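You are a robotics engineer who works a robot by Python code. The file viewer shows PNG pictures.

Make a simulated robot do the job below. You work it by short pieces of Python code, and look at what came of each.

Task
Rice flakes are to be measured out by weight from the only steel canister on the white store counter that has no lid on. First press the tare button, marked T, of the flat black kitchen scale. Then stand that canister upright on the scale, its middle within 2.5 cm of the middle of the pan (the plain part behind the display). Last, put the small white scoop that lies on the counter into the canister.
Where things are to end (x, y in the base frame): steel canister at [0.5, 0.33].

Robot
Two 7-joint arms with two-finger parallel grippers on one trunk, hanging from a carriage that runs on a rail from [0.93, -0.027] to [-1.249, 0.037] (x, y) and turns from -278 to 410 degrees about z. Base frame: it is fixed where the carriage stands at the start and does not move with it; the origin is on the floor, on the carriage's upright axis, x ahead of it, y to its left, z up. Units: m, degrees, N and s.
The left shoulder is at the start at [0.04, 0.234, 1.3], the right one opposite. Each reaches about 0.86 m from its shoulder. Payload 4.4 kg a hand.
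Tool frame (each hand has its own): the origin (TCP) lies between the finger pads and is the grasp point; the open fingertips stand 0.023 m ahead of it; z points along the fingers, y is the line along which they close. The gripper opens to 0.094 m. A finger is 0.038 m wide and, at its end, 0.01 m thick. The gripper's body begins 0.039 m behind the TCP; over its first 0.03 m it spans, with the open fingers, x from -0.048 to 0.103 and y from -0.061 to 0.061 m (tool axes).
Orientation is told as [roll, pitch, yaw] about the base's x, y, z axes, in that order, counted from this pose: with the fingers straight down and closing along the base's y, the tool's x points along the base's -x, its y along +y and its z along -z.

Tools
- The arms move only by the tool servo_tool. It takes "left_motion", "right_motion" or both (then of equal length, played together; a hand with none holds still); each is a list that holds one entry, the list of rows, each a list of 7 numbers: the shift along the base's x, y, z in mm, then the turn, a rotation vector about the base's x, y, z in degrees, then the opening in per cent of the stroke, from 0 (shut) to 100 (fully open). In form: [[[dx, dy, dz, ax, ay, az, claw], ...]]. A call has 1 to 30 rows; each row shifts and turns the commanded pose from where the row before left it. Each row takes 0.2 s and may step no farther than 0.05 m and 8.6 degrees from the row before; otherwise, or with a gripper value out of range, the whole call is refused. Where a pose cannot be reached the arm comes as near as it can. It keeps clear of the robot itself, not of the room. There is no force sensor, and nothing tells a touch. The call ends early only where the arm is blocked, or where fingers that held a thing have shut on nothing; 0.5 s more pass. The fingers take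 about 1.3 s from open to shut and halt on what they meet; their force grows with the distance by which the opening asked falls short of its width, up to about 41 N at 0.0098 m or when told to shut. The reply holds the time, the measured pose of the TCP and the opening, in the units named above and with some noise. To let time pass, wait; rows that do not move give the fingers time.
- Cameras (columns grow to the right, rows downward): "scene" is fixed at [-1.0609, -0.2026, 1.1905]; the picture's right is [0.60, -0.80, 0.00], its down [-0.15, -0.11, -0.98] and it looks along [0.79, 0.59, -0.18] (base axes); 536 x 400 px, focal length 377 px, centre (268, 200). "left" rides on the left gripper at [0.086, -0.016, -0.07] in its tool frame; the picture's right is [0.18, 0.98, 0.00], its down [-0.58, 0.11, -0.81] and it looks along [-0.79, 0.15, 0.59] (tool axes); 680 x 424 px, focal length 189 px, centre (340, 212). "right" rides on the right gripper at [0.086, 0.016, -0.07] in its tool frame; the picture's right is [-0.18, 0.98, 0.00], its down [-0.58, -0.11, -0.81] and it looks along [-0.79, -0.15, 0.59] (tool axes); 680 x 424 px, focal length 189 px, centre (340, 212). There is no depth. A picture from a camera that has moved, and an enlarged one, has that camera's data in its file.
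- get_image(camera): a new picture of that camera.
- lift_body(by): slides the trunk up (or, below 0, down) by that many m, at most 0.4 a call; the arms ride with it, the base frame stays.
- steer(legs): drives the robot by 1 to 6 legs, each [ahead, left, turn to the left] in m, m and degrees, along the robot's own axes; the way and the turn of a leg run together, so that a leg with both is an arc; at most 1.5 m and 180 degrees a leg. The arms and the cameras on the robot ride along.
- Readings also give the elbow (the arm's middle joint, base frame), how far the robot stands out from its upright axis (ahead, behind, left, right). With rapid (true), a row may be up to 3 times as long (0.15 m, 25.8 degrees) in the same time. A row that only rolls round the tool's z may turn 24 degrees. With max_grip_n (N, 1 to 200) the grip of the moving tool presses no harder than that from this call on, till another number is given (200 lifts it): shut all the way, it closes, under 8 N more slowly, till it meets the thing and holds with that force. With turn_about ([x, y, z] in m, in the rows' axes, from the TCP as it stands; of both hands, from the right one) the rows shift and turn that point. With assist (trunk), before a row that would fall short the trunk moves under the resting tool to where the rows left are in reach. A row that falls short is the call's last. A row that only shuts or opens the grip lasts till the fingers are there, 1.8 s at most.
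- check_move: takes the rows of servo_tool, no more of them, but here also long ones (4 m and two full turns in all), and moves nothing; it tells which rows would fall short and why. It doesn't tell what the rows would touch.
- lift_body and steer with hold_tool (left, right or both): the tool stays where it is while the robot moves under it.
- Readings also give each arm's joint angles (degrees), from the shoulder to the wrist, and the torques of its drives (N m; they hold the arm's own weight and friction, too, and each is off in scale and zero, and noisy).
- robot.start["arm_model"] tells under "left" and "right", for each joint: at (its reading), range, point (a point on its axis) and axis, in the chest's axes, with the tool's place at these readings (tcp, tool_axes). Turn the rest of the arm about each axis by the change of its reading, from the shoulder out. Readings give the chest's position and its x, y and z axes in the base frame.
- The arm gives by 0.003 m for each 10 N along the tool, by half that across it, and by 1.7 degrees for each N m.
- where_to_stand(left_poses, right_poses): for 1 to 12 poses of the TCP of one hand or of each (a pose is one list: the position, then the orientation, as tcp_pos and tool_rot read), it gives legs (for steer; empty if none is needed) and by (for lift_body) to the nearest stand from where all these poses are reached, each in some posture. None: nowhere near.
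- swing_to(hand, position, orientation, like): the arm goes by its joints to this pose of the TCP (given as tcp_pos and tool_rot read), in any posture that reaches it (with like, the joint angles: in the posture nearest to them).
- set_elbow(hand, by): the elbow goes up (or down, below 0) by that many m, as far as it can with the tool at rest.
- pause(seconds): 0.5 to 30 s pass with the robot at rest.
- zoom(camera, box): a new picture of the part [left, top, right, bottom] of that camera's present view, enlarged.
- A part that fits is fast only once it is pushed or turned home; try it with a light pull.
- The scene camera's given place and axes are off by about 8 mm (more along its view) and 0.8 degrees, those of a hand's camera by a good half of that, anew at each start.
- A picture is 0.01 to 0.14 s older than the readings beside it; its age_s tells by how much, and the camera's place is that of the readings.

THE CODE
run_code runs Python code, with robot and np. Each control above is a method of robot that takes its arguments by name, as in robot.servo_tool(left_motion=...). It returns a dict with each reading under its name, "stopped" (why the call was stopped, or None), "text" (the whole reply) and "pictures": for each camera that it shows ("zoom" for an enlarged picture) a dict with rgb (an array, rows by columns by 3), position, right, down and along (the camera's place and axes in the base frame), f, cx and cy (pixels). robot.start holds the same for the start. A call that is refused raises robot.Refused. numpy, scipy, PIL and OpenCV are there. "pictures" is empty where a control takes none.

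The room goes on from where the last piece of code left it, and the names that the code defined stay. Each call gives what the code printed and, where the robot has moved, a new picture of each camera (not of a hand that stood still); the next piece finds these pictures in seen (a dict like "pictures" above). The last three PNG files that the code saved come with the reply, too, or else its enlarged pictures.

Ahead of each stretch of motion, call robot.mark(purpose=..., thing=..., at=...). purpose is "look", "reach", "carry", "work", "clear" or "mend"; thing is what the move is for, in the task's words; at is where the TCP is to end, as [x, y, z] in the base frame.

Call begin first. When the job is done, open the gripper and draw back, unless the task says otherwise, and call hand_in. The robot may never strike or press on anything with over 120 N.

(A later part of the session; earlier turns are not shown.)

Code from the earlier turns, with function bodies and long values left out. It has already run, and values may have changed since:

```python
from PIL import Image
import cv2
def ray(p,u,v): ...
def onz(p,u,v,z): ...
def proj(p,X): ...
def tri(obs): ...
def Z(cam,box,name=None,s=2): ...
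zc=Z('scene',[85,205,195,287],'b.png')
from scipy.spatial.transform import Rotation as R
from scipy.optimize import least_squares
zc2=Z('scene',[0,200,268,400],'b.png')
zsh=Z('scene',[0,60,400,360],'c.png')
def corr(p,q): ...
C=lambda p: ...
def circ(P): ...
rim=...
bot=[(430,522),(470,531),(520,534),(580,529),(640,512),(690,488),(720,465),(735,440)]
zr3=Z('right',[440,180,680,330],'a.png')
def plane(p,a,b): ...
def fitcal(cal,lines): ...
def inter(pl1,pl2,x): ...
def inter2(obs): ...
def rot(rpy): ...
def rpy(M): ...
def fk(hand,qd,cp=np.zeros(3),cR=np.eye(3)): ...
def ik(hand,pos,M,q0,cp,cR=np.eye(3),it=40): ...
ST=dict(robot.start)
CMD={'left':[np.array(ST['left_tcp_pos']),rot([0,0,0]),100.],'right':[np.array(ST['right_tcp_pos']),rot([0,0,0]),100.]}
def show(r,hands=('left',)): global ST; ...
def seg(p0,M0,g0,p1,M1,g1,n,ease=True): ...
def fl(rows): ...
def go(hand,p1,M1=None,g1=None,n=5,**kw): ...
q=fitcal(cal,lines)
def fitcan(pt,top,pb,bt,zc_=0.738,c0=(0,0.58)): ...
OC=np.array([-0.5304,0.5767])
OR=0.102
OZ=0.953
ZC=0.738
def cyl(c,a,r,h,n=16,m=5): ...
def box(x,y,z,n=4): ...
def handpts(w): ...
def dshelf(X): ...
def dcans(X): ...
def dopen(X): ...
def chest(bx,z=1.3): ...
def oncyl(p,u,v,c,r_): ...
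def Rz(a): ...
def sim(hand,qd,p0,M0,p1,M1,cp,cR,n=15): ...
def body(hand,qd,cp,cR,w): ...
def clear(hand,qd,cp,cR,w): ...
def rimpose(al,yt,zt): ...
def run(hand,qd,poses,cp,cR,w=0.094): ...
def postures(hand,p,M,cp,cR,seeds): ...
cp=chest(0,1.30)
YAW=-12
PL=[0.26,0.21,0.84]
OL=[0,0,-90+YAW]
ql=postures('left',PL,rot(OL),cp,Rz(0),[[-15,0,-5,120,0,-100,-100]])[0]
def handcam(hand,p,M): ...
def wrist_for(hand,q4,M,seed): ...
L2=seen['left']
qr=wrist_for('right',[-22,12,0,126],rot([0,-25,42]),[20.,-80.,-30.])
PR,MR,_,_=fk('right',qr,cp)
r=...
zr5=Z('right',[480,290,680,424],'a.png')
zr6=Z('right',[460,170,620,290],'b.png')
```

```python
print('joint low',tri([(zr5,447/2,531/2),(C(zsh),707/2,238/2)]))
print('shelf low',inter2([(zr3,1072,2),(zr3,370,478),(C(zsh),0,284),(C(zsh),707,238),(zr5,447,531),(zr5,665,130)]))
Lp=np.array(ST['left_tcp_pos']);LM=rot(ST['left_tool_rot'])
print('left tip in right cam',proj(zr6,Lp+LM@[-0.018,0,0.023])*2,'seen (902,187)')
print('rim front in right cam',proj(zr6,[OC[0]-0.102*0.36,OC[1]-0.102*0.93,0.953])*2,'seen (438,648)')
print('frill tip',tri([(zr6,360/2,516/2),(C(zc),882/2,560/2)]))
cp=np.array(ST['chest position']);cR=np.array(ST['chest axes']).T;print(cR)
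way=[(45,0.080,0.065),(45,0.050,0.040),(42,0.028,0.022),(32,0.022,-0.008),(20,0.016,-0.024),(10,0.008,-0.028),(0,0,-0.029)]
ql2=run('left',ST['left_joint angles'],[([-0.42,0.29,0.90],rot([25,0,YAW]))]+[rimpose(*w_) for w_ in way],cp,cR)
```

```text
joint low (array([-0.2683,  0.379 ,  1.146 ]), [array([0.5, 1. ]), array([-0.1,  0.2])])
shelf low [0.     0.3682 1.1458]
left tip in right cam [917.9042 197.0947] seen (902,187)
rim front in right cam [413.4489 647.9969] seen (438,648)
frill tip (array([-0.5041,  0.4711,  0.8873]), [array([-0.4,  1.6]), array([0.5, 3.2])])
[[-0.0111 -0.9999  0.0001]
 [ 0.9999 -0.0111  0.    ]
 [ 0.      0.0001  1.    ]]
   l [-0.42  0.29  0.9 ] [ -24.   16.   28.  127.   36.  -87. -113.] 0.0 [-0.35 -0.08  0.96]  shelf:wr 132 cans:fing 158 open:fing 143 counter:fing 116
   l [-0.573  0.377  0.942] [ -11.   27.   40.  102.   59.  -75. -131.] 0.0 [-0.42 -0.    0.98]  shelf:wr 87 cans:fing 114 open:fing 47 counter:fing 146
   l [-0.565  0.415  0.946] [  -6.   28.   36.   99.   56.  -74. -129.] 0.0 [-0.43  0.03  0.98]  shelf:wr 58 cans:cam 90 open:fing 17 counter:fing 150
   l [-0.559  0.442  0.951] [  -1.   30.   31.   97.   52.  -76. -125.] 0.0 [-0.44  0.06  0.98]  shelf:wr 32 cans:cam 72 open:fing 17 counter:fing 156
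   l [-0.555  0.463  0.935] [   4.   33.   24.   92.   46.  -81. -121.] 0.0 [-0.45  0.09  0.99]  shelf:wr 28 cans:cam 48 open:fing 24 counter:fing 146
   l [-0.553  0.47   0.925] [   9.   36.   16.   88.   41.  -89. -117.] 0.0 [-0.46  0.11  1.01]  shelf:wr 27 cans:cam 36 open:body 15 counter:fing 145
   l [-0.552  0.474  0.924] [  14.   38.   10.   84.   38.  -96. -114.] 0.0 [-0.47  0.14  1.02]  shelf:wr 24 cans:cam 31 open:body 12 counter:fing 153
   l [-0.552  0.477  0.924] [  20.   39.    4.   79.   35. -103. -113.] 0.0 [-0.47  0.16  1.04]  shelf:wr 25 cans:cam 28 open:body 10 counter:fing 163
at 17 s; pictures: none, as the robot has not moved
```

```python
from scipy.interpolate import PchipInterpolator
def pathrows(start,wps,counts,ease=True):
    # wps: list of (p,M,g); counts: rows per stretch
    P=[start]+list(wps);T=np.r_[0,np.cumsum(counts)];n=int(T[-1]);M0=start[1]
    Y=np.array([np.r_[p,R.from_matrix(M@M0.T).as_rotvec()] for p,M,g in P])
    f=PchipInterpolator(np.r_[-1.,T,n+1],np.vstack([Y[0],Y,Y[-1]])) if ease else PchipInterpolator(T,Y)
    y=f(np.arange(n+1));g=np.interp(np.arange(n+1),T,[x[2] for x in P]);rows=[]
    for i in range(n):
        rv=(R.from_rotvec(y[i+1,3:])*R.from_rotvec(y[i,3:]).inv()).as_rotvec(degrees=True)
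        rows.append([*((y[i+1,:3]-y[i,:3])*1000),*rv,g[i+1]])
    a=np.array(rows);print('max step',np.linalg.norm(a[:,:3],axis=1).max().round(1),np.linalg.norm(a[:,3:6],axis=1).max().round(1))
    return fl(rows)
def path(hand,wps,counts,**kw):
    rows=pathrows(CMD[hand],wps,counts)
    c=robot.check_move(**{hand+'_motion':[rows]});print(c['text'])
    if 'every row is in reach' not in c['text']: return None
    r=robot.servo_tool(**{hand+'_motion':[rows]},**kw)
    CMD[hand]=[np.array(wps[-1][0],float),wps[-1][1],wps[-1][2]];show(r,(hand,));print('aim',CMD[hand][0],rpy(CMD[hand][1]));return r
CMD['left']=[np.array(ST['left_tcp_pos']),rot(ST['left_tool_rot']),0.]
CMD['right']=[np.array(ST['right_tcp_pos']),rot(ST['right_tool_rot']),100.]
p1,M1=rimpose(45,0.062,0.052)
robot.mark(purpose='reach',thing='steel canister with no lid',at=[float(x) for x in p1])
r=path('left',[([-0.42,0.295,0.90],rot([25,0,YAW]),70),(p1,M1,100)],[7,7])
print(clear('left',ST['left_joint angles'],np.array(ST['chest position']),np.array(ST['chest axes']).T,0.094))
zs6=Z('scene',[70,150,270,300],'a.png')
zr8=Z('right',[470,190,600,310],'b.png')
```

```text
max step 41.7 4.8
every row is in reach
stopped None clock 20.2 base [-0.0004, 0.0007, 90.7] chest [-0.0004, 0.0009, 1.2996] out [0.465, 0.132, 0.691, 0.375]
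left {'tcp_pos': [-0.5693, 0.3996, 0.9467], 'tool_rot': [45.0, -0.1, -12.4], 'gripper_width': 0.0938, 'joint angles': [-7.5, 28.0, 37.7, 100.4, 57.4, -74.9, -130.0], 'joint torques': [4.35, 14.16, 3.08, 6.85, 0.31, 0.77, 0.08], 'elbow': [-0.4265, 0.0187, 0.9773]}
aim [-0.5684  0.3981  0.9459] [ 45.  -0. -12.]
 shelf:wr 67 cans:cam 101 open:fing 28 counter:fing 150
at 20 s; pictures: scene, left, a.png, b.png
```

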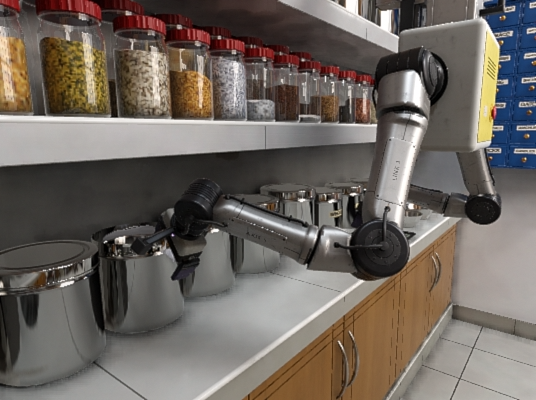

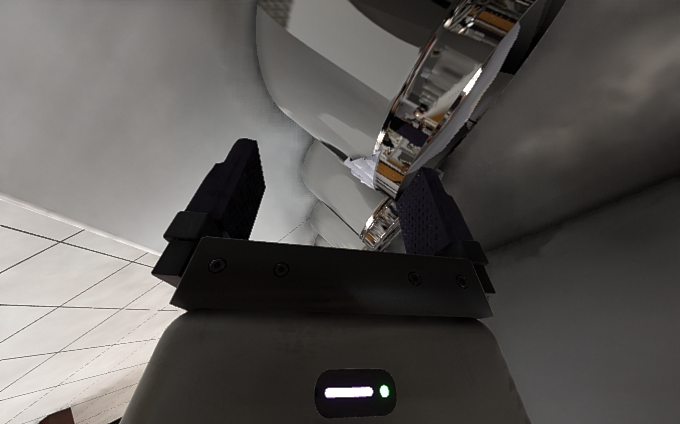

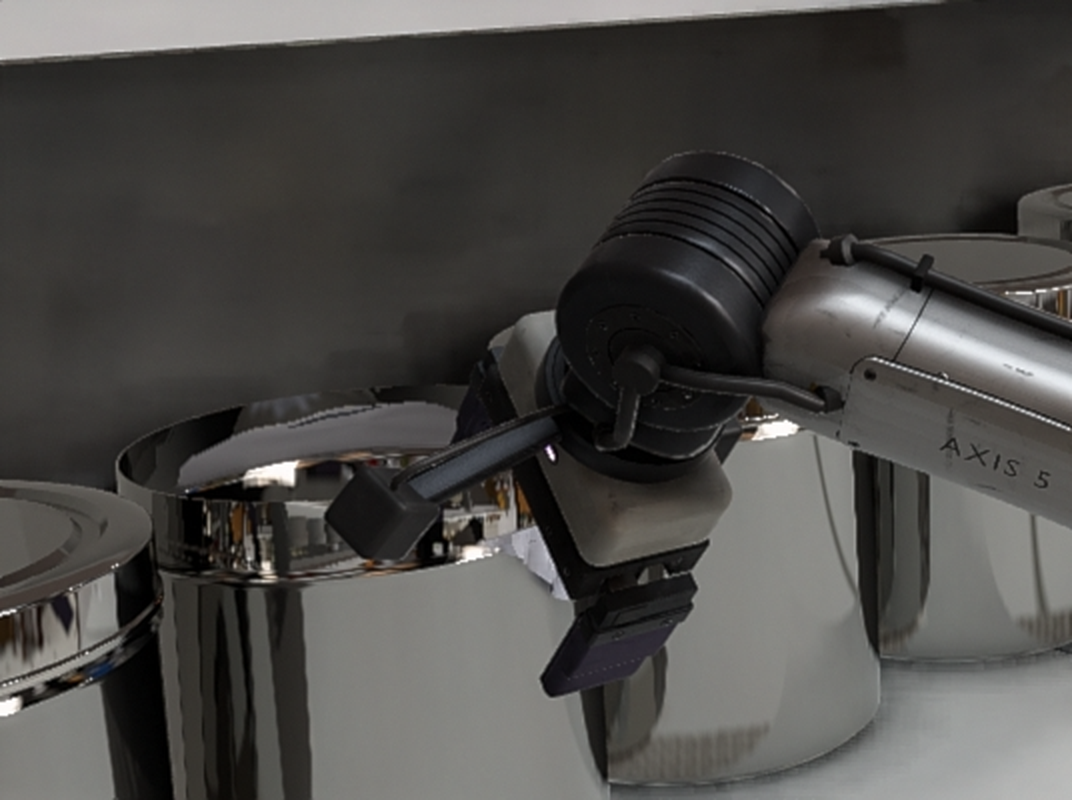

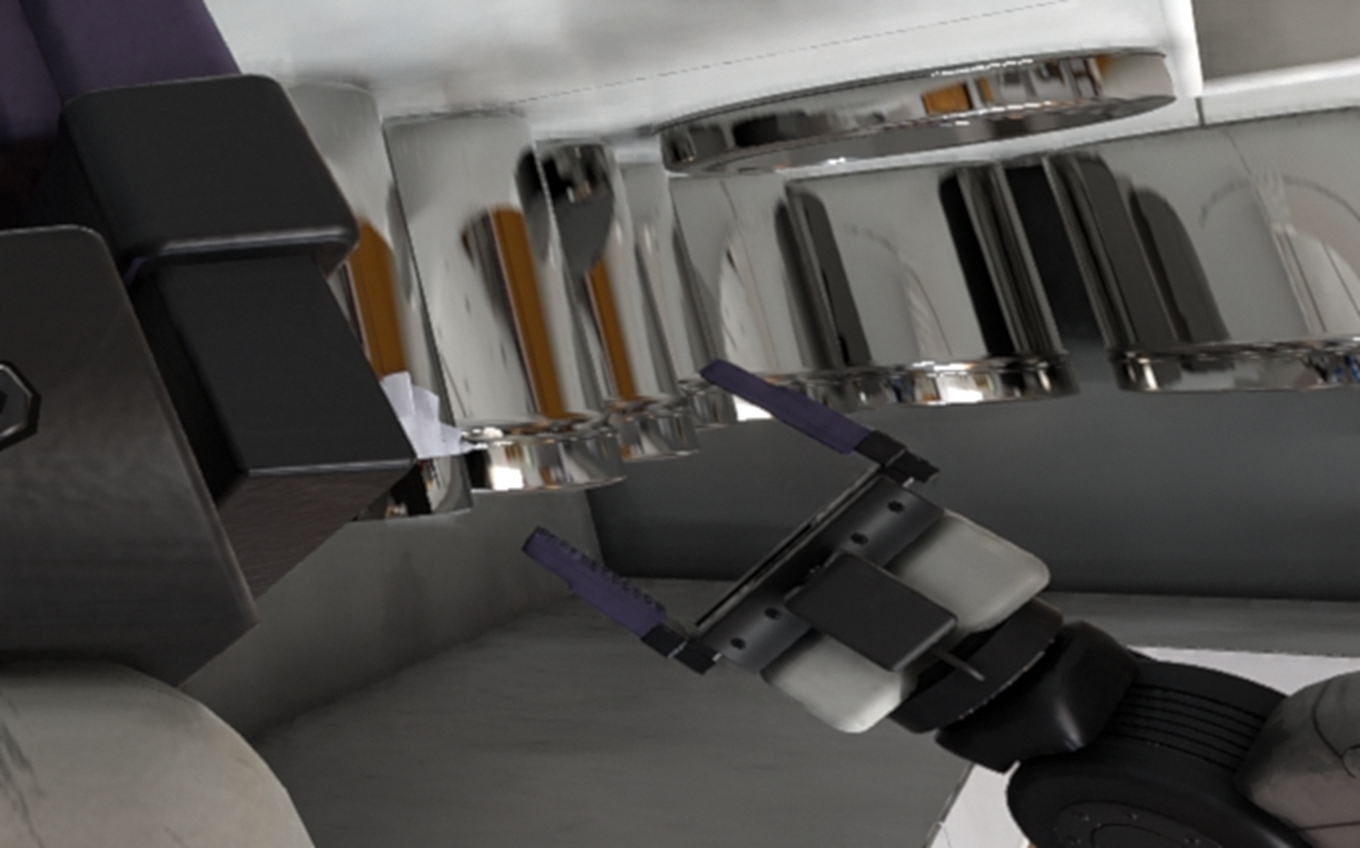

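```python
def overlay(p,curves,name,s=2):
    im=cv2.resize(np.ascontiguousarray(p['rgb']),None,fx=s,fy=s,interpolation=cv2.INTER_CUBIC)
    cols=[(255,0,0),(0,255,0),(0,160,255),(255,255,0),(255,0,255)]
    for i,X in enumerate(curves):
        X=np.atleast_2d(X);X=X[(X-p['position'])@p['along']>0.01]
        for u,v in proj(p,X)*s:
            if abs(u)<5000 and abs(v)<5000: cv2.circle(im,(int(round(u)),int(round(v))),1,cols[i%5],-1)
    Image.fromarray(im).save(name)
def ring(c,r_,z,n=240):
    a=np.linspace(0,2*np.pi,n);return np.c_[c[0]+r_*np.cos(a),c[1]+r_*np.sin(a),np.full(n,z)]
zl6=Z('left',[220,0,600,237])
Lp=np.array(ST['left_tcp_pos']);LM=rot(ST['left_tool_rot'])
tips=Lp+np.array([[x,y,0.023] for x in np.linspace(-.019,.019,9) for y in(-.047,.047)])@LM.T
overlay(zl6,[ring(OC,OR,OZ),ring(OC,OR,ZC),tips],'a.png')
bd=body('left',ST['left_joint angles'],np.array(ST['chest position']),np.array(ST['chest axes']).T,0.094)
overlay(C(zs6),[ring(OC,OR,OZ),ring(OC,OR,ZC),tips,bd['wr'],bd['cam']],'b.png')
overlay(zr8,[ring(OC,OR,OZ),ring(OC,OR,ZC),tips],'c.png')
```

```text
at 20 s; pictures: a.png, b.png, c.png
```

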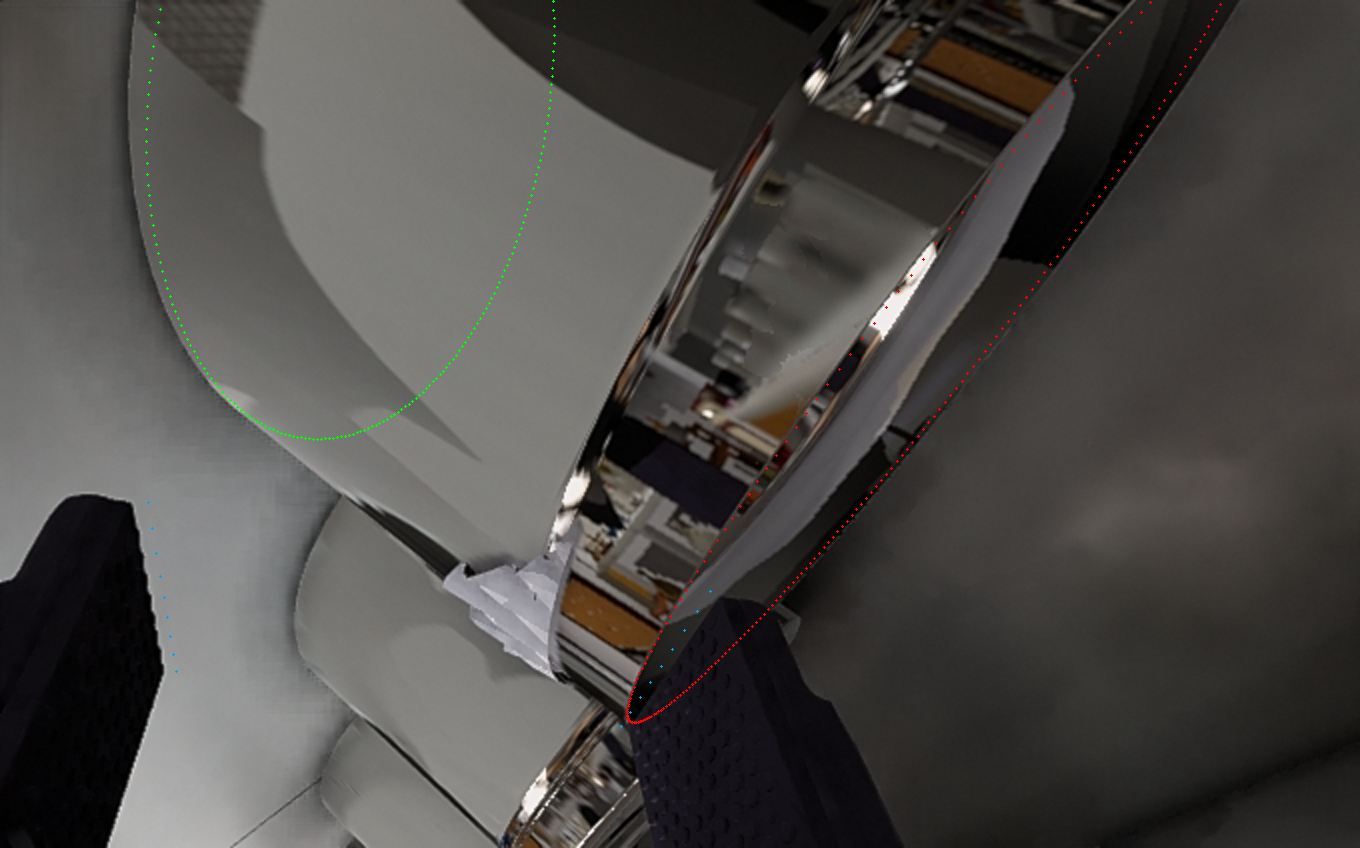

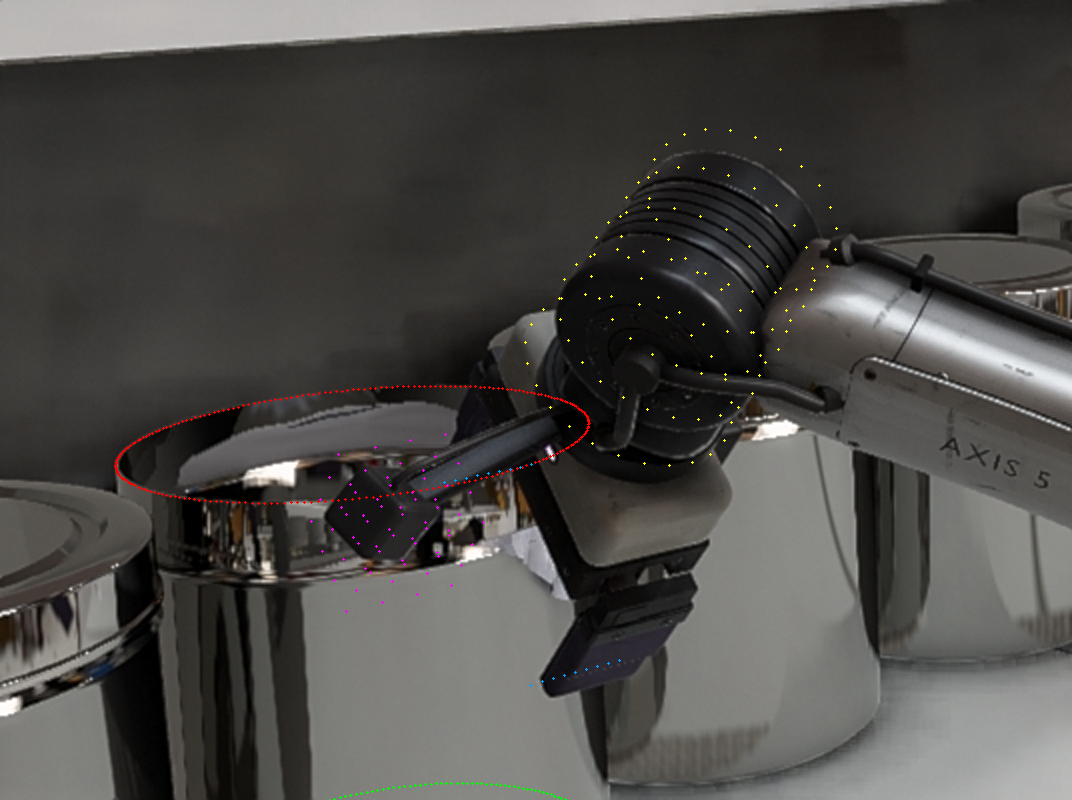

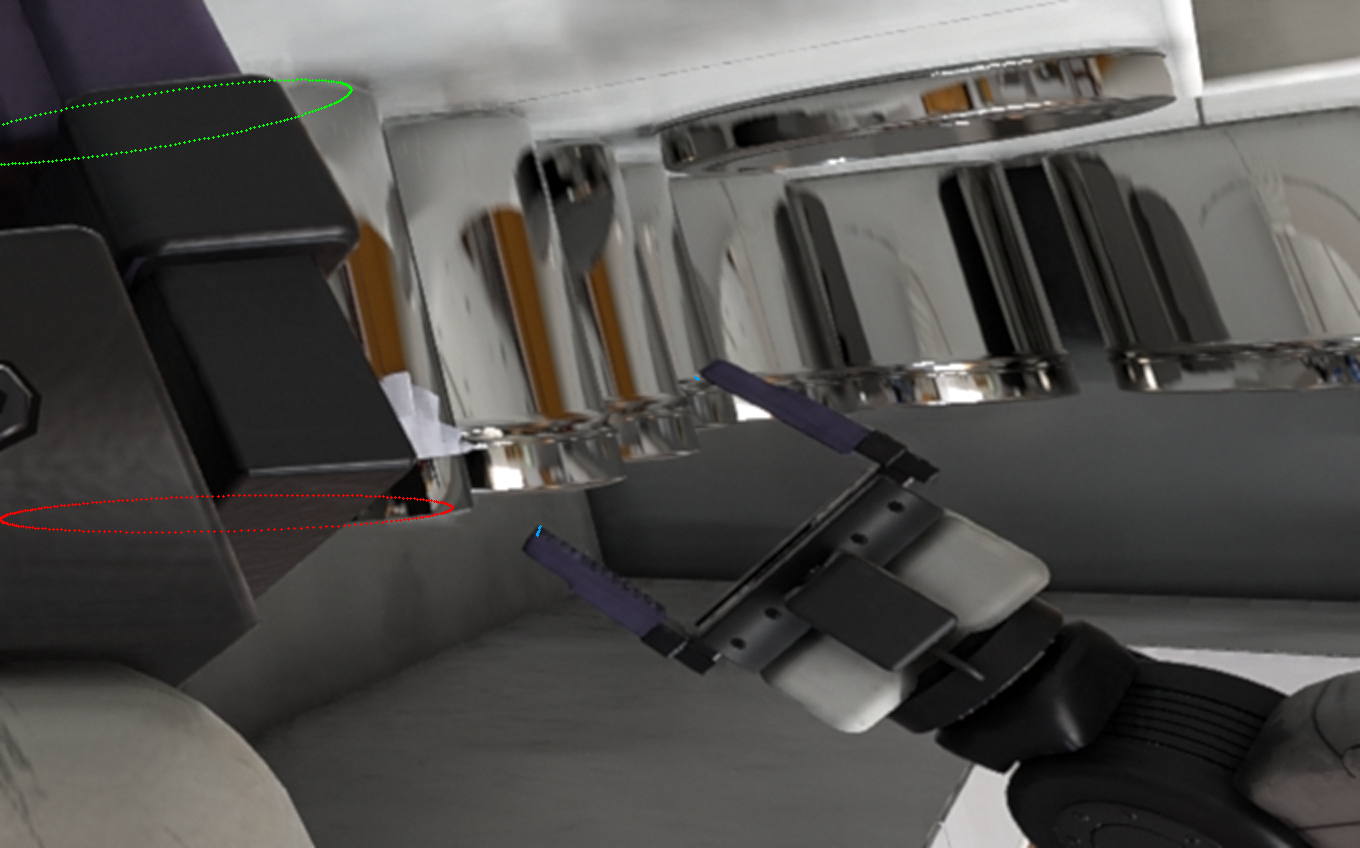

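```python
def resid(p,X,pix):
    X=X[(X-p['position'])@p['along']>0.02];uv=proj(p,X)*2;out=[]
    for P in pix:
        d=np.linalg.norm(uv[:-1]-P,axis=1);i=d.argmin();t=uv[i+1]-uv[i];t/=np.linalg.norm(t);w=np.array(P)-uv[i]
        out.append((t[0]*w[1]-t[1]*w[0])/2/p['f']*((X[i]-p['position'])@p['along'])*1000)
    return out
def f(c):
    top=ring(c[:2],c[2],c[3],2000);bo=ring(c[:2],c[2]-0.002,c[4]+0.002,2000)
    qq=q+np.r_[0,0,0,c[5:8]]
    return resid(corr(zc,qq),top,rim)+resid(corr(zc2,qq),bo,bot[:-1])+resid(zl6,top,[(1135,2),(1070,75),(985,175),(865,330),(750,490),(670,615),(1238,2),(1050,280),(890,480),(775,605)])+resid(zl6,bo,[(135,5),(128,110),(140,230),(180,335)])+resid(zr8,top,[(470,508)])+list(c[5:8]*1000/3)+[(c[4]-0.738)*500]
s=least_squares(f,[*OC,OR,OZ,ZC,0,0,0],x_scale=0.01,diff_step=None);print(s.x,np.round(s.fun,1))
```

```text
[-0.5402  0.567   0.101   0.9556  0.7427 -0.0044 -0.0017 -0.0002] [-0.4  0.4 -0.4 -0.4  0.3  0.1 -0.2 -0.4  0.2  0.3  0.3  0.2  0.2  0.2
  0.2 -0.1 -0.   0.6 -0.7 -0.6  0.1 -0.4 -0.7 -0.   0.4  0.4  0.5  0.3
  0.3  0.3 -0.1  1.2  1.3 -0.1  0.4  0.1  0.3 -0.3  1.2 -1.5 -0.6 -0.1
  2.4]
at 20 s; pictures: none, as the robot has not moved
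```

```python
OC=np.array([-0.536,0.570]);OR=0.1015;OZ=0.9545;ZC=0.740
w2=[(42,0.028,0.022,100),(32,0.021,-0.008,95),(20,0.013,-0.023,75),(10,0.006,-0.028,55),(0,0,-0.029,35)]
wps=[(*rimpose(*w_[:3]),w_[3]) for w_ in w2]
_=run('left',ST['left_joint angles'],[w_[:2] for w_ in wps],cp,cR)
robot.mark(purpose='reach',thing='steel canister with no lid',at=[float(x) for x in wps[-1][0]])
r=path('left',wps,[3,2,2,2,3])
print(clear('left',ST['left_joint angles'],np.array(ST['chest position']),np.array(ST['chest axes']).T,0.033))
zs6=Z('scene',[70,140,270,290],'a.png')
zr8=Z('right',[470,200,600,320],'b.png')
zl7=Z('left',[240,0,680,274],'c.png')
```

```text
l [-0.564  0.436  0.952] [  -2.   30.   32.   97.   53.  -76. -126.] 0.0 [-0.44  0.05  0.98]  shelf:wr 33 cans:cam 75 open:fing 17 counter:fing 156
   l [-0.56   0.457  0.937] [   3.   33.   25.   93.   47.  -81. -121.] 0.0 [-0.45  0.08  1.  ]  shelf:wr 26 cans:cam 51 open:fing 25 counter:fing 146
   l [-0.558  0.466  0.928] [   9.   36.   17.   88.   42.  -89. -117.] 0.0 [-0.46  0.11  1.01]  shelf:wr 23 cans:cam 38 open:body 16 counter:fing 147
   l [-0.557  0.47   0.926] [  14.   38.   11.   84.   39.  -96. -115.] 0.0 [-0.47  0.13  1.02]  shelf:wr 22 cans:cam 32 open:body 13 counter:fing 153
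   l [-0.557  0.471  0.926] [  19.   39.    5.   79.   36. -103. -113.] 0.0 [-0.48  0.16  1.04]  shelf:wr 23 cans:cam 29 open:body 10 counter:fing 163
max step 16.0 6.0
every row is in reach
stopped None clock 22.9 base [-0.0004, 0.0007, 90.7] chest [-0.0004, 0.001, 1.2998] out [0.53, 0.132, 0.668, 0.375]
left {'tcp_pos': [-0.5569, 0.472, 0.9241], 'tool_rot': [0.2, 0.0, -12.1], 'gripper_width': 0.0334, 'joint angles': [19.0, 39.4, 4.6, 79.0, 35.9, -102.8, -113.5], 'joint torques': [12.51, 14.94, 3.5, 5.9, -0.07, 0.11, 0.06], 'elbow': [-0.4756, 0.1591, 1.0353]}
aim [-0.5571  0.4707  0.9255] [  0.   0. -12.]
 shelf:wr 24 cans:cam 28 open:body 9 counter:fing 162
at 23 s; pictures: scene, left, a.png, b.png, c.png
```

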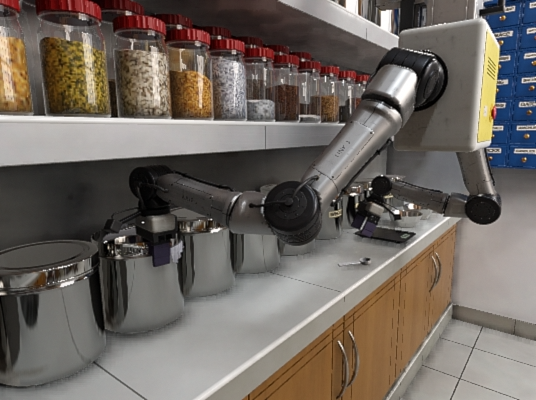

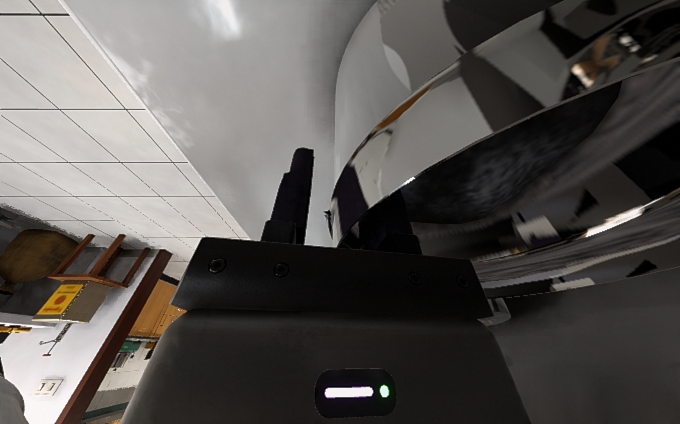

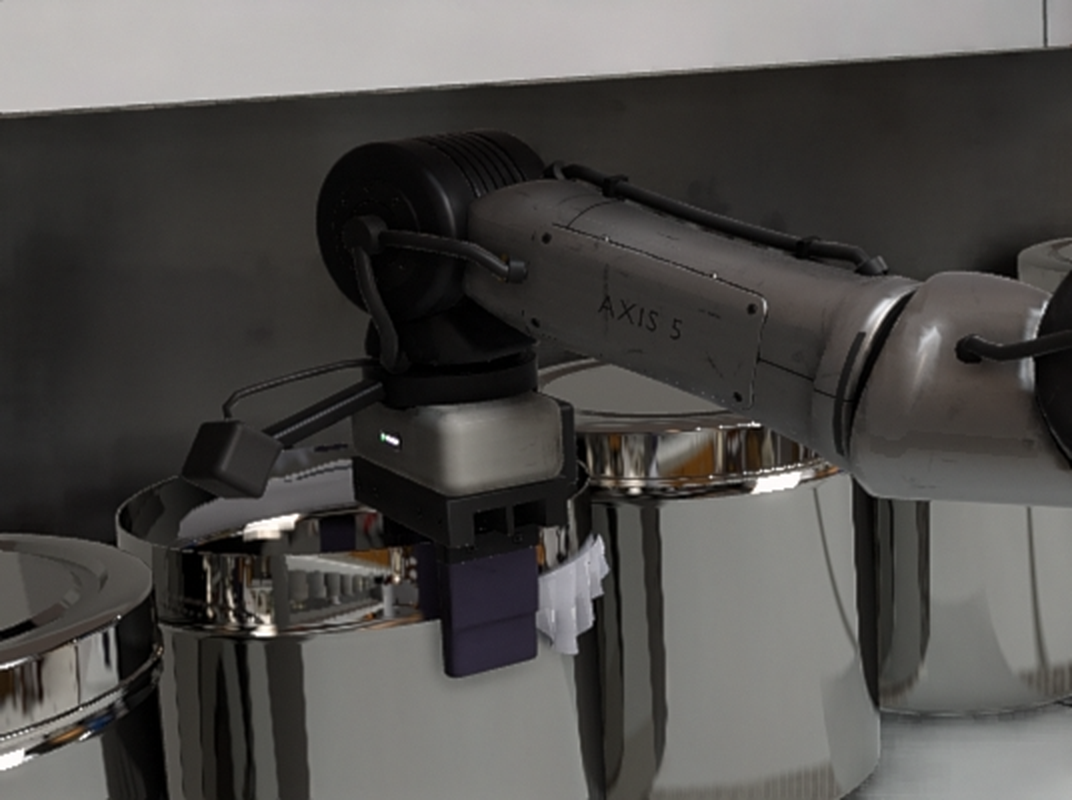

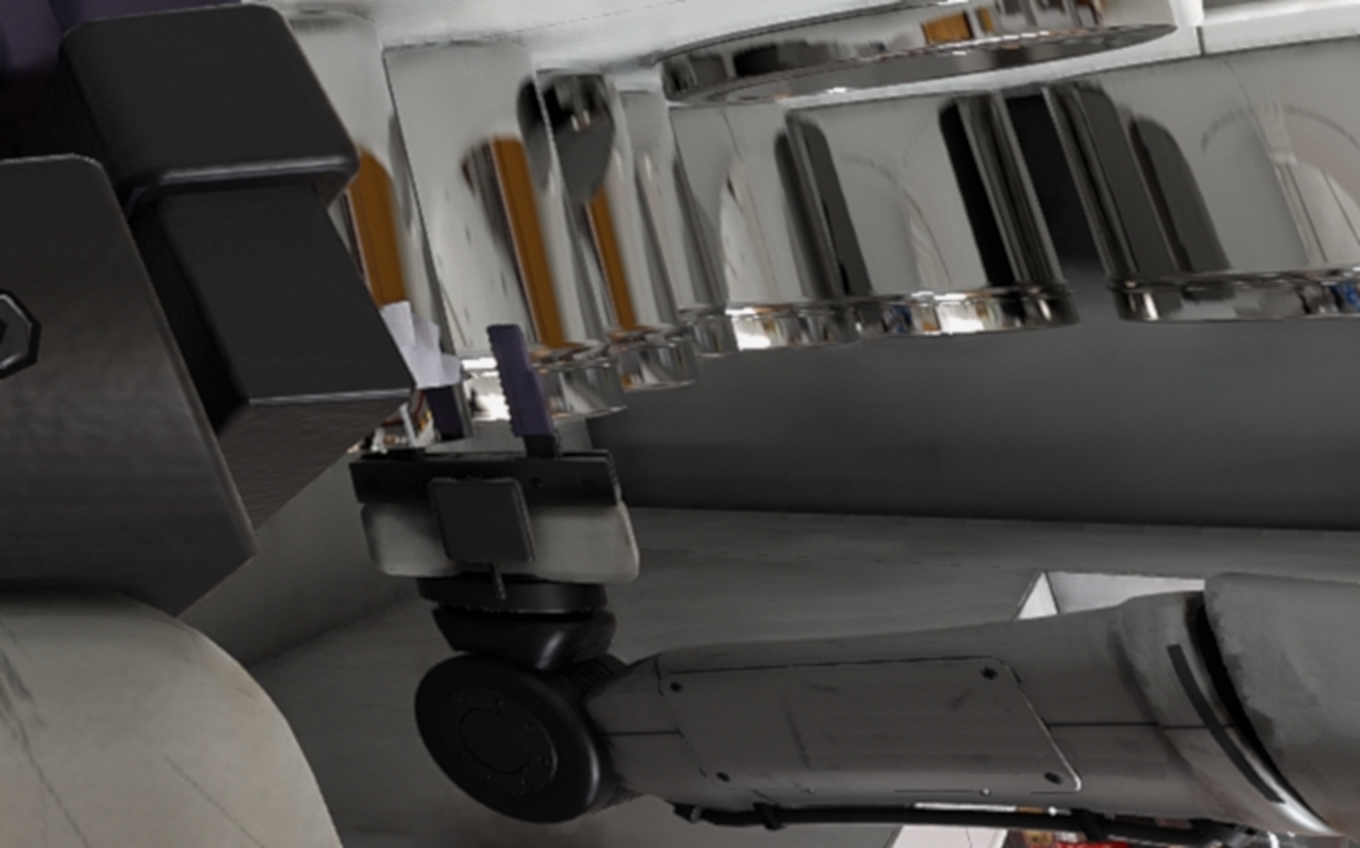

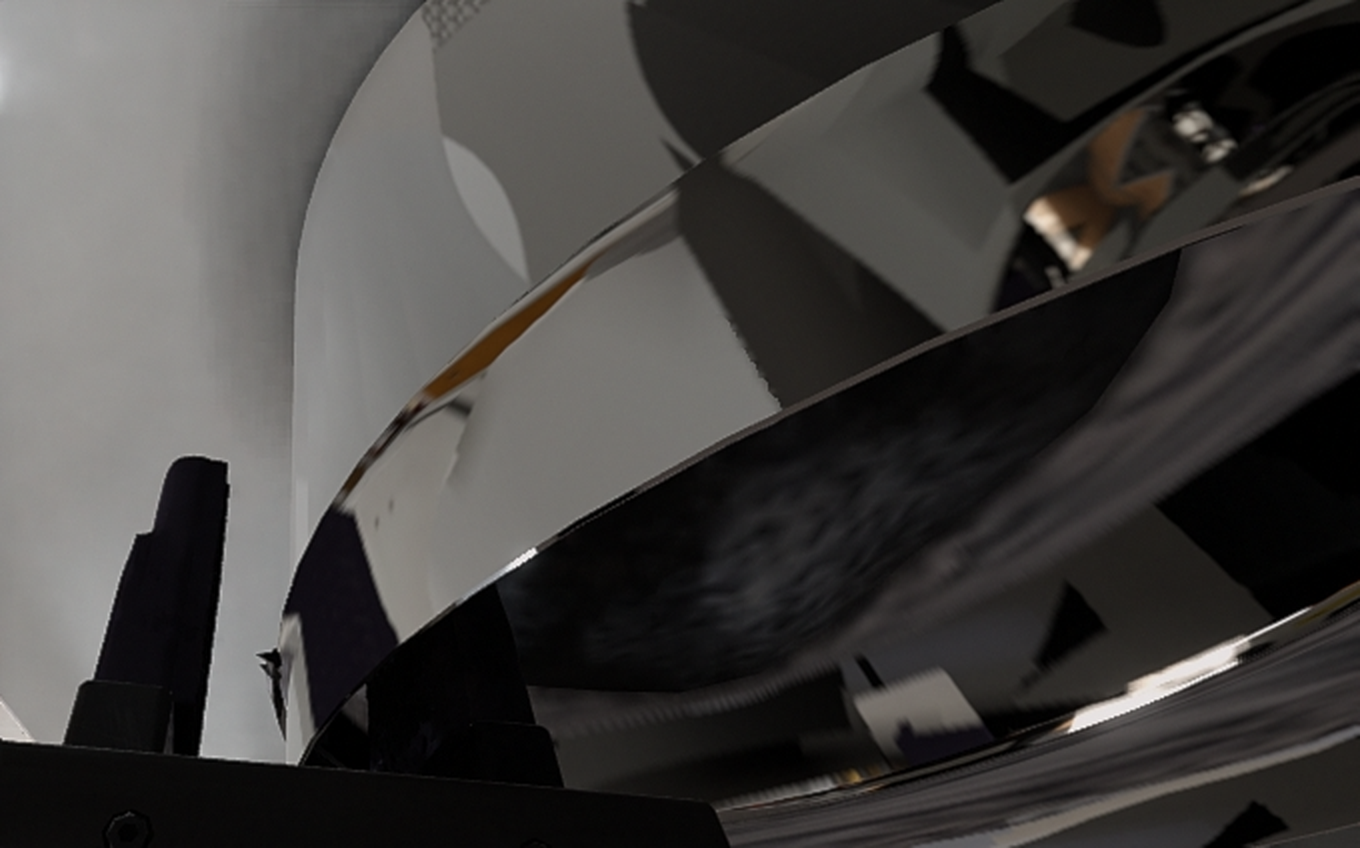

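```python
def farcyl(p,u,v,c,r_):
    o,d=ray(p,u,v);a=d[:2]@d[:2];b=2*d[:2]@(o[:2]-c);cc=(o[:2]-c)@(o[:2]-c)-r_**2
    t=(-b+np.sqrt(b*b-4*a*cc))/2/a;return o+t*d
for u,v in[(540,688),(700,690),(850,625),(1000,490),(1100,400),(1170,295)]: print(farcyl(zl7,u/2,v/2,OC,0.1))
rp=[(302,762),(340,705),(400,645),(535,549),(780,410),(950,332),(1180,238),(1358,175)]
Lp=np.array(ST['left_tcp_pos']);LM=rot(ST['left_tool_rot'])
for z in(0.952,0.955,0.958):
    P=np.array([onz(zl7,u/2,v/2,z) for u,v in rp])[:,:2]
    s=least_squares(lambda c:np.linalg.norm(P-c,axis=1)-0.1012,OC);print(z,s.x,np.round(s.fun*1000,1),'centre in tool',LM.T@(np.r_[s.x,z]-Lp))
im=(255*(zl7['rgb']/255.)**0.45).astype(np.uint8);Image.fromarray(im).resize((1360,848)).save('a.png')
```

```text
[-0.4361  0.5664  0.8601]
[-0.4502  0.6214  0.8713]
[-0.4849  0.656   0.8679]
[-0.5328  0.67    0.8575]
[-0.5614  0.6667  0.8594]
[-0.5851  0.6571  0.8588]
0.952 [-0.5373  0.5704] [ 0.5  0.  -0.2 -0.6 -0.2 -0.1  0.3  0.4] centre in tool [ 0.0015  0.1004 -0.0275]
0.955 [-0.5399  0.5692] [-0.   0.   0.1 -0.2  0.1  0.   0.  -0. ] centre in tool [ 0.0038  0.0987 -0.0306]
0.958 [-0.5426  0.568 ] [-0.5  0.   0.4  0.2  0.3  0.1 -0.1 -0.4] centre in tool [ 0.0061  0.097  -0.0336]
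at 23 s; pictures: a.png
```

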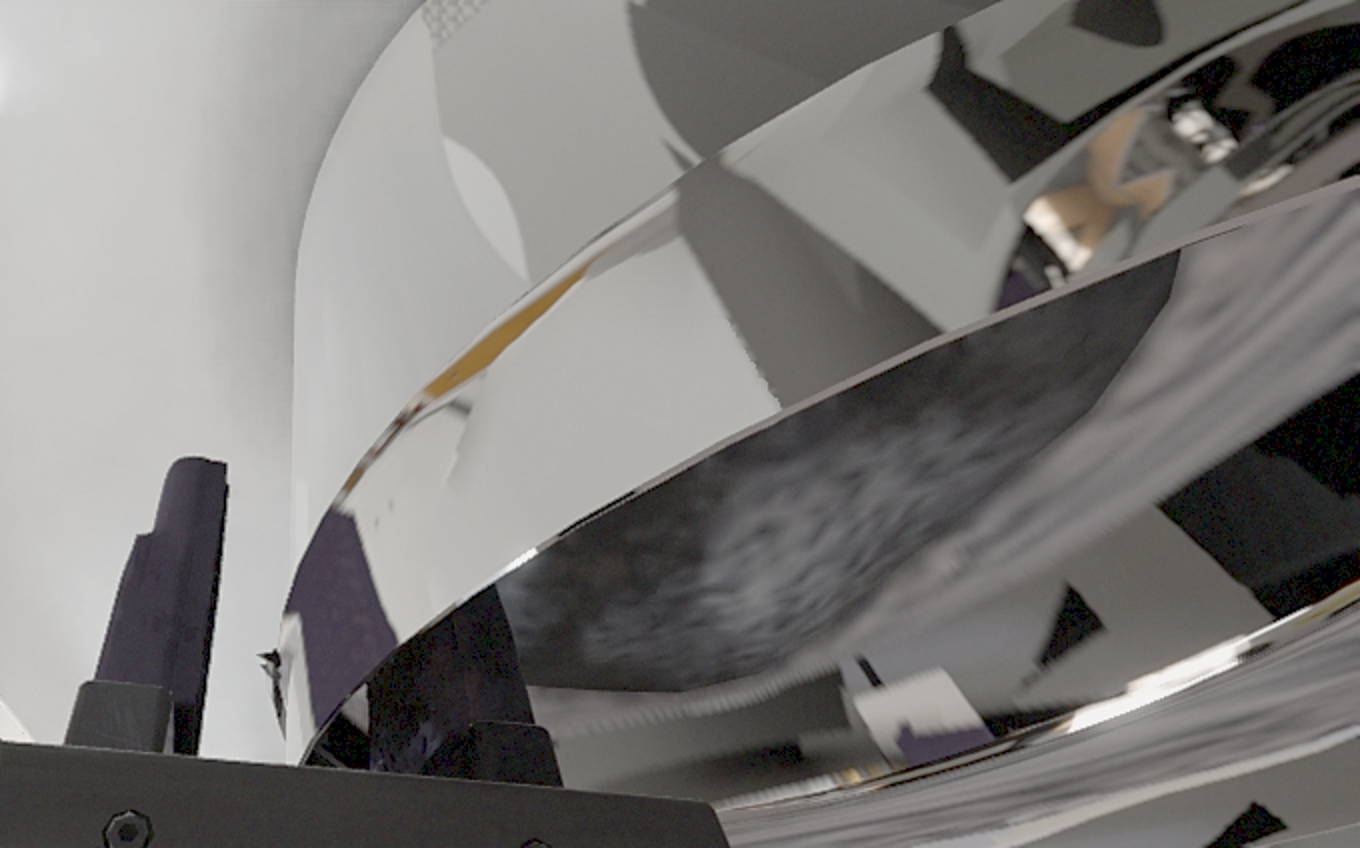

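```python
t0=np.array(ST['left_joint torques'])
robot.mark(purpose='reach',thing='steel canister with no lid',at=[float(x) for x in CMD['left'][0]])
r=robot.servo_tool(left_motion=[[[0,0,0,0,0,0,0]]]);show(r);CMD['left'][2]=0
Pg=CMD['left'][0].copy();Mg=CMD['left'][1].copy()
LG=robot.get_image(camera='left')['pictures']['left'];STG=dict(ST)
if r['left_gripper_width']>0.001:
    robot.mark(purpose='carry',thing='steel canister with no lid',at=[float(x) for x in Pg+[0,-0.004,0.012]])
    r=go('left',Pg+[0,-0.004,0.012],n=3)
zs6=Z('scene',[20,140,290,342],'a.png')
zr8=Z('right',[470,185,600,305],'b.png')
```

```text
stopped None clock 23.7 base [-0.0004, 0.0007, 90.7] chest [-0.0006, 0.0012, 1.2998] out [0.531, 0.132, 0.669, 0.375]
left {'tcp_pos': [-0.5578, 0.4718, 0.9239], 'tool_rot': [0.0, -0.1, -11.6], 'gripper_width': 0.007, 'joint angles': [19.3, 39.3, 4.5, 78.6, 35.8, -103.0, -113.1], 'joint torques': [11.53, 14.82, 3.55, 6.01, 0.12, -0.37, -0.27], 'elbow': [-0.474, 0.1596, 1.0377]}
stopped None clock 24.8 base [-0.0004, 0.0007, 90.7] chest [-0.0001, 0.0008, 1.2987] out [0.528, 0.133, 0.666, 0.377]
left {'tcp_pos': [-0.5557, 0.4661, 0.9297], 'tool_rot': [-1.5, -0.1, -11.9], 'gripper_width': 0.007, 'joint angles': [19.3, 39.9, 4.1, 79.6, 36.1, -105.1, -112.7], 'joint torques': [19.8, 20.23, 7.17, 9.99, 0.21, 0.41, -0.18], 'elbow': [-0.4804, 0.1588, 1.0411]}
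at 25 s; pictures: scene, left, a.png, b.png
```

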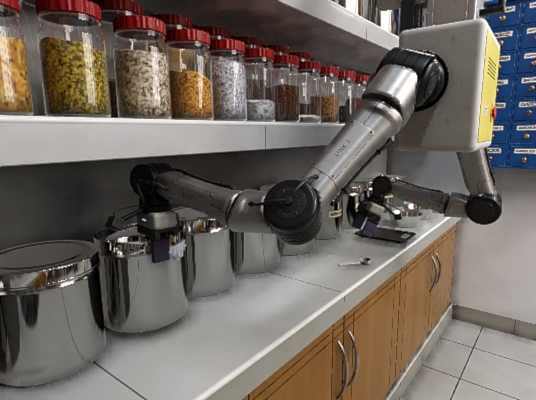

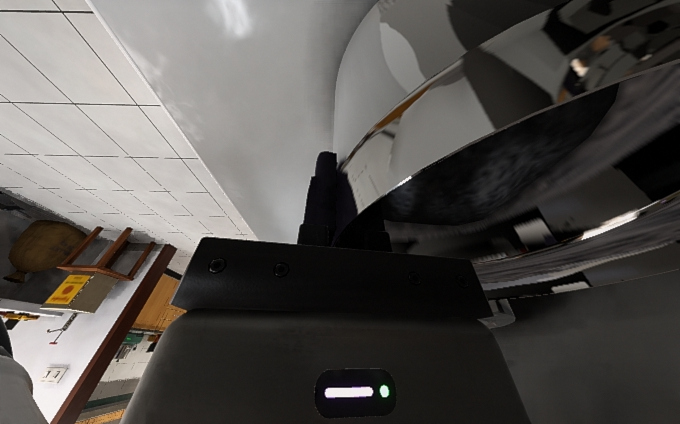

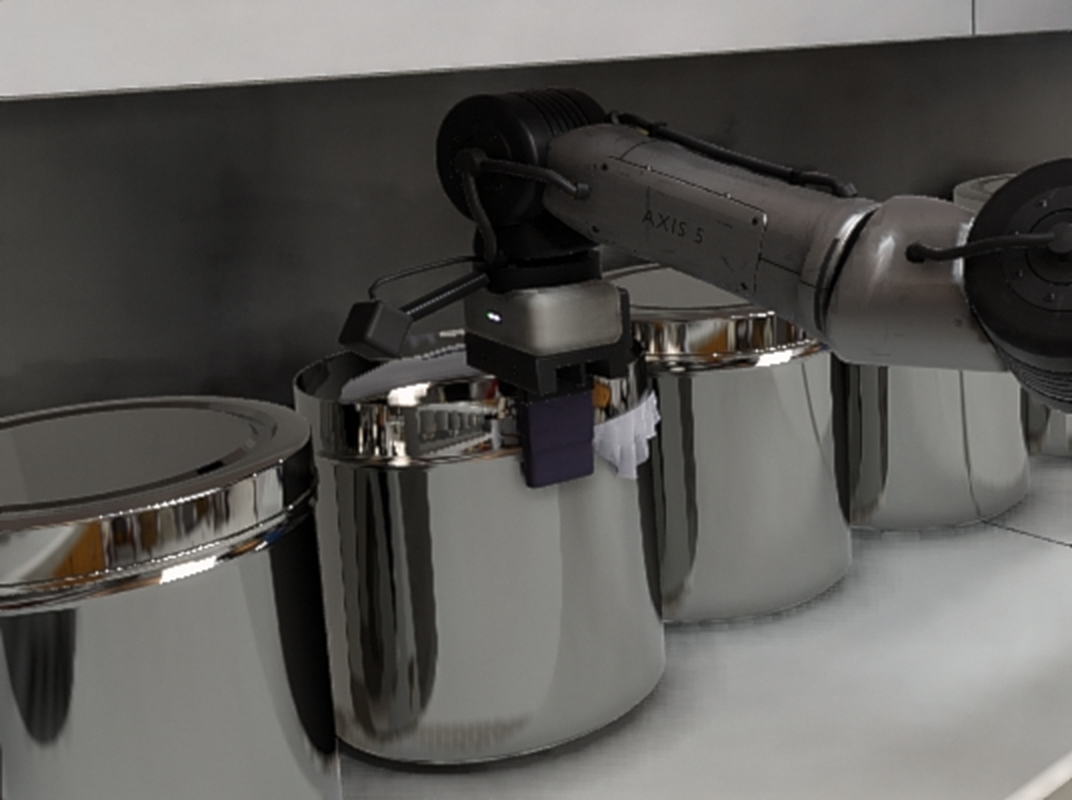

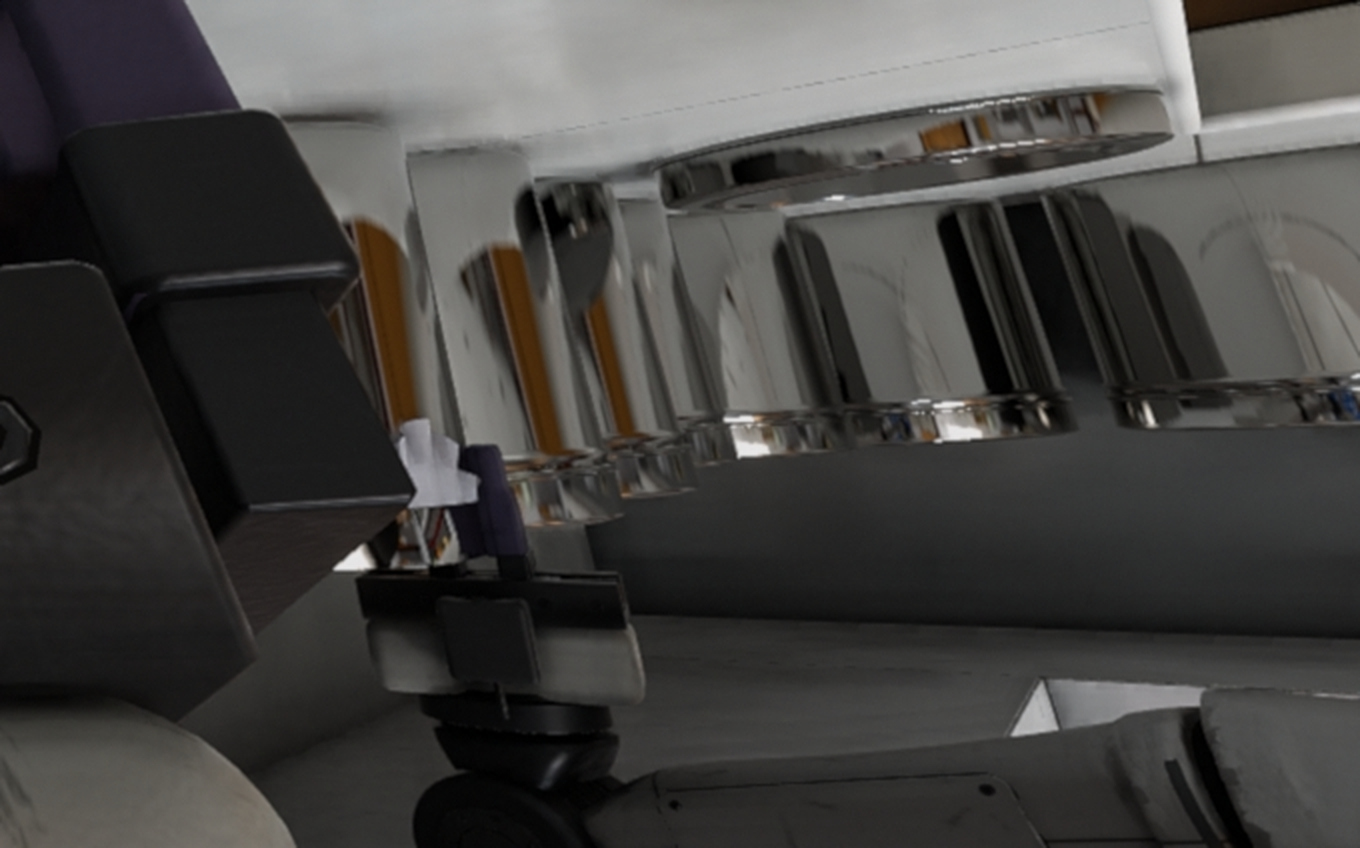

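```python
def jac(hand,S):
    p,T,P,A=fk(hand,S[hand+'_joint angles'],np.array(S['chest position']),np.array(S['chest axes']).T)
    return np.vstack([np.cross(A,p-P).T,A.T])
J=jac('left',ST);dt=np.array(ST['left_joint torques'])-t0
Wt=1/np.array([1,1,0.5,0.5,0.1,0.1,0.1])
print(J.T.round(2));print('wrench',np.linalg.lstsq(J.T*Wt[:,None],dt*Wt,rcond=None)[0])
B=np.c_[J.T[:,2],J.T[:,3:]@(Rz(-12)@[1,0,0])];print('Fz,M',np.linalg.lstsq(B*Wt[:,None],dt*Wt,rcond=None)[0])
a=LG['rgb'].astype(float).mean(2);b=seen['left']['rgb'].astype(float).mean(2)
Image.fromarray((255*(np.dstack([a,b,b])/255)**0.6).astype(np.uint8)).resize((1360,848)).save('a.png')
```

```text
[[-0.    0.37  0.43  1.    0.01  0.  ]
 [-0.49 -0.11  0.3  -0.01  0.94  0.33]
 [-0.22  0.    0.2   0.64 -0.25  0.72]
 [ 0.15  0.13  0.26  0.76  0.29 -0.58]
 [ 0.15  0.03 -0.    0.18 -0.96 -0.24]
 [-0.03  0.16 -0.    0.98  0.19 -0.01]
 [-0.    0.    0.    0.    0.03  1.  ]]
wrench [-1.9397  0.2859 15.7901  0.3579 -0.493  -0.2297]
Fz,M [15.9218  0.4523]
at 25 s; pictures: a.png
```

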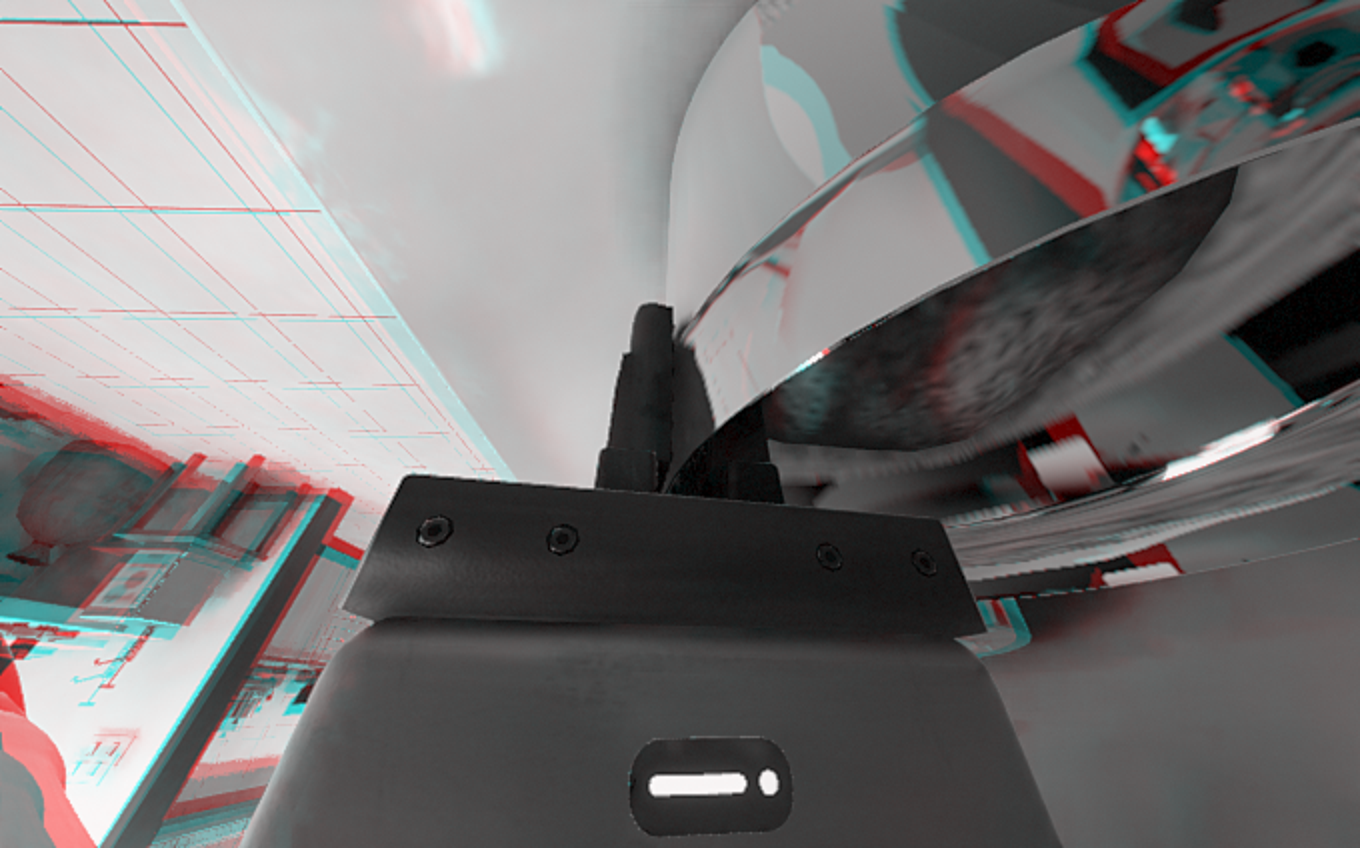

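```python
P=CMD['left'][0]
wps=[(P+[0.004,-0.065,0],rot([0.7,0,YAW]),0),(P+[0.016,-0.145,0],rot([1.2,0,YAW]),0),(P+[0.04,-0.213,0.002],rot([1.5,0,YAW]),0)]
_=run('left',ST['left_joint angles'],[w_[:2] for w_ in wps],cp,cR,0.007)
robot.mark(purpose='carry',thing='steel canister with no lid',at=[float(x) for x in wps[-1][0]])
r=path('left',wps,[6,4,5])
def slip(name='c.png'):
    a=LG['rgb'].astype(float).mean(2);b=robot.get_image(camera='left')['pictures']['left']['rgb'].astype(float).mean(2)
    Image.fromarray((255*(np.dstack([a,b,b])/255)**0.6).astype(np.uint8)).resize((1360,848)).save(name)
zs6=Z('scene',[80,140,350,342],'a.png')
zr8=Z('right',[480,170,640,290],'b.png')
slip()
```

```text
l [-0.553  0.402  0.938] [   5.   41.   14.   95.   40. -107. -110.] 0.0 [-0.49  0.09  1.03]  shelf:wr 11 cans:cam 81 open:body 24 counter:fing 174
   l [-0.541  0.322  0.938] [ -11.   39.   25.  109.   43. -108. -109.] 0.0 [-0.48  0.01  1.02]  shelf:wr 32 cans:cam 154 open:body 87 counter:fing 174
   l [-0.517  0.254  0.94 ] [ -23.   34.   33.  120.   44. -108. -109.] 0.0 [-0.46 -0.06  1.01]  shelf:wr 90 cans:cam 225 open:body 153 counter:fing 176
max step 22.3 0.2
every row is in reach
stopped None clock 29.5 base [-0.0004, 0.0007, 90.7] chest [0.0, 0.0008, 1.2984] out [0.362, 0.133, 0.632, 0.377]
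left {'tcp_pos': [-0.5188, 0.2546, 0.9407], 'tool_rot': [1.7, -0.1, -12.0], 'gripper_width': 0.009, 'joint angles': [-29.7, 43.0, 29.9, 119.8, 51.2, -99.7, -101.3], 'joint torques': [7.31, 18.84, 12.32, 10.77, 0.45, 2.49, 0.02], 'elbow': [-0.5011, -0.0736, 1.057]}
aim [-0.5171  0.2537  0.9395] [  1.5   0.  -12. ]
at 30 s; pictures: scene, left, a.png, b.png, c.png
```

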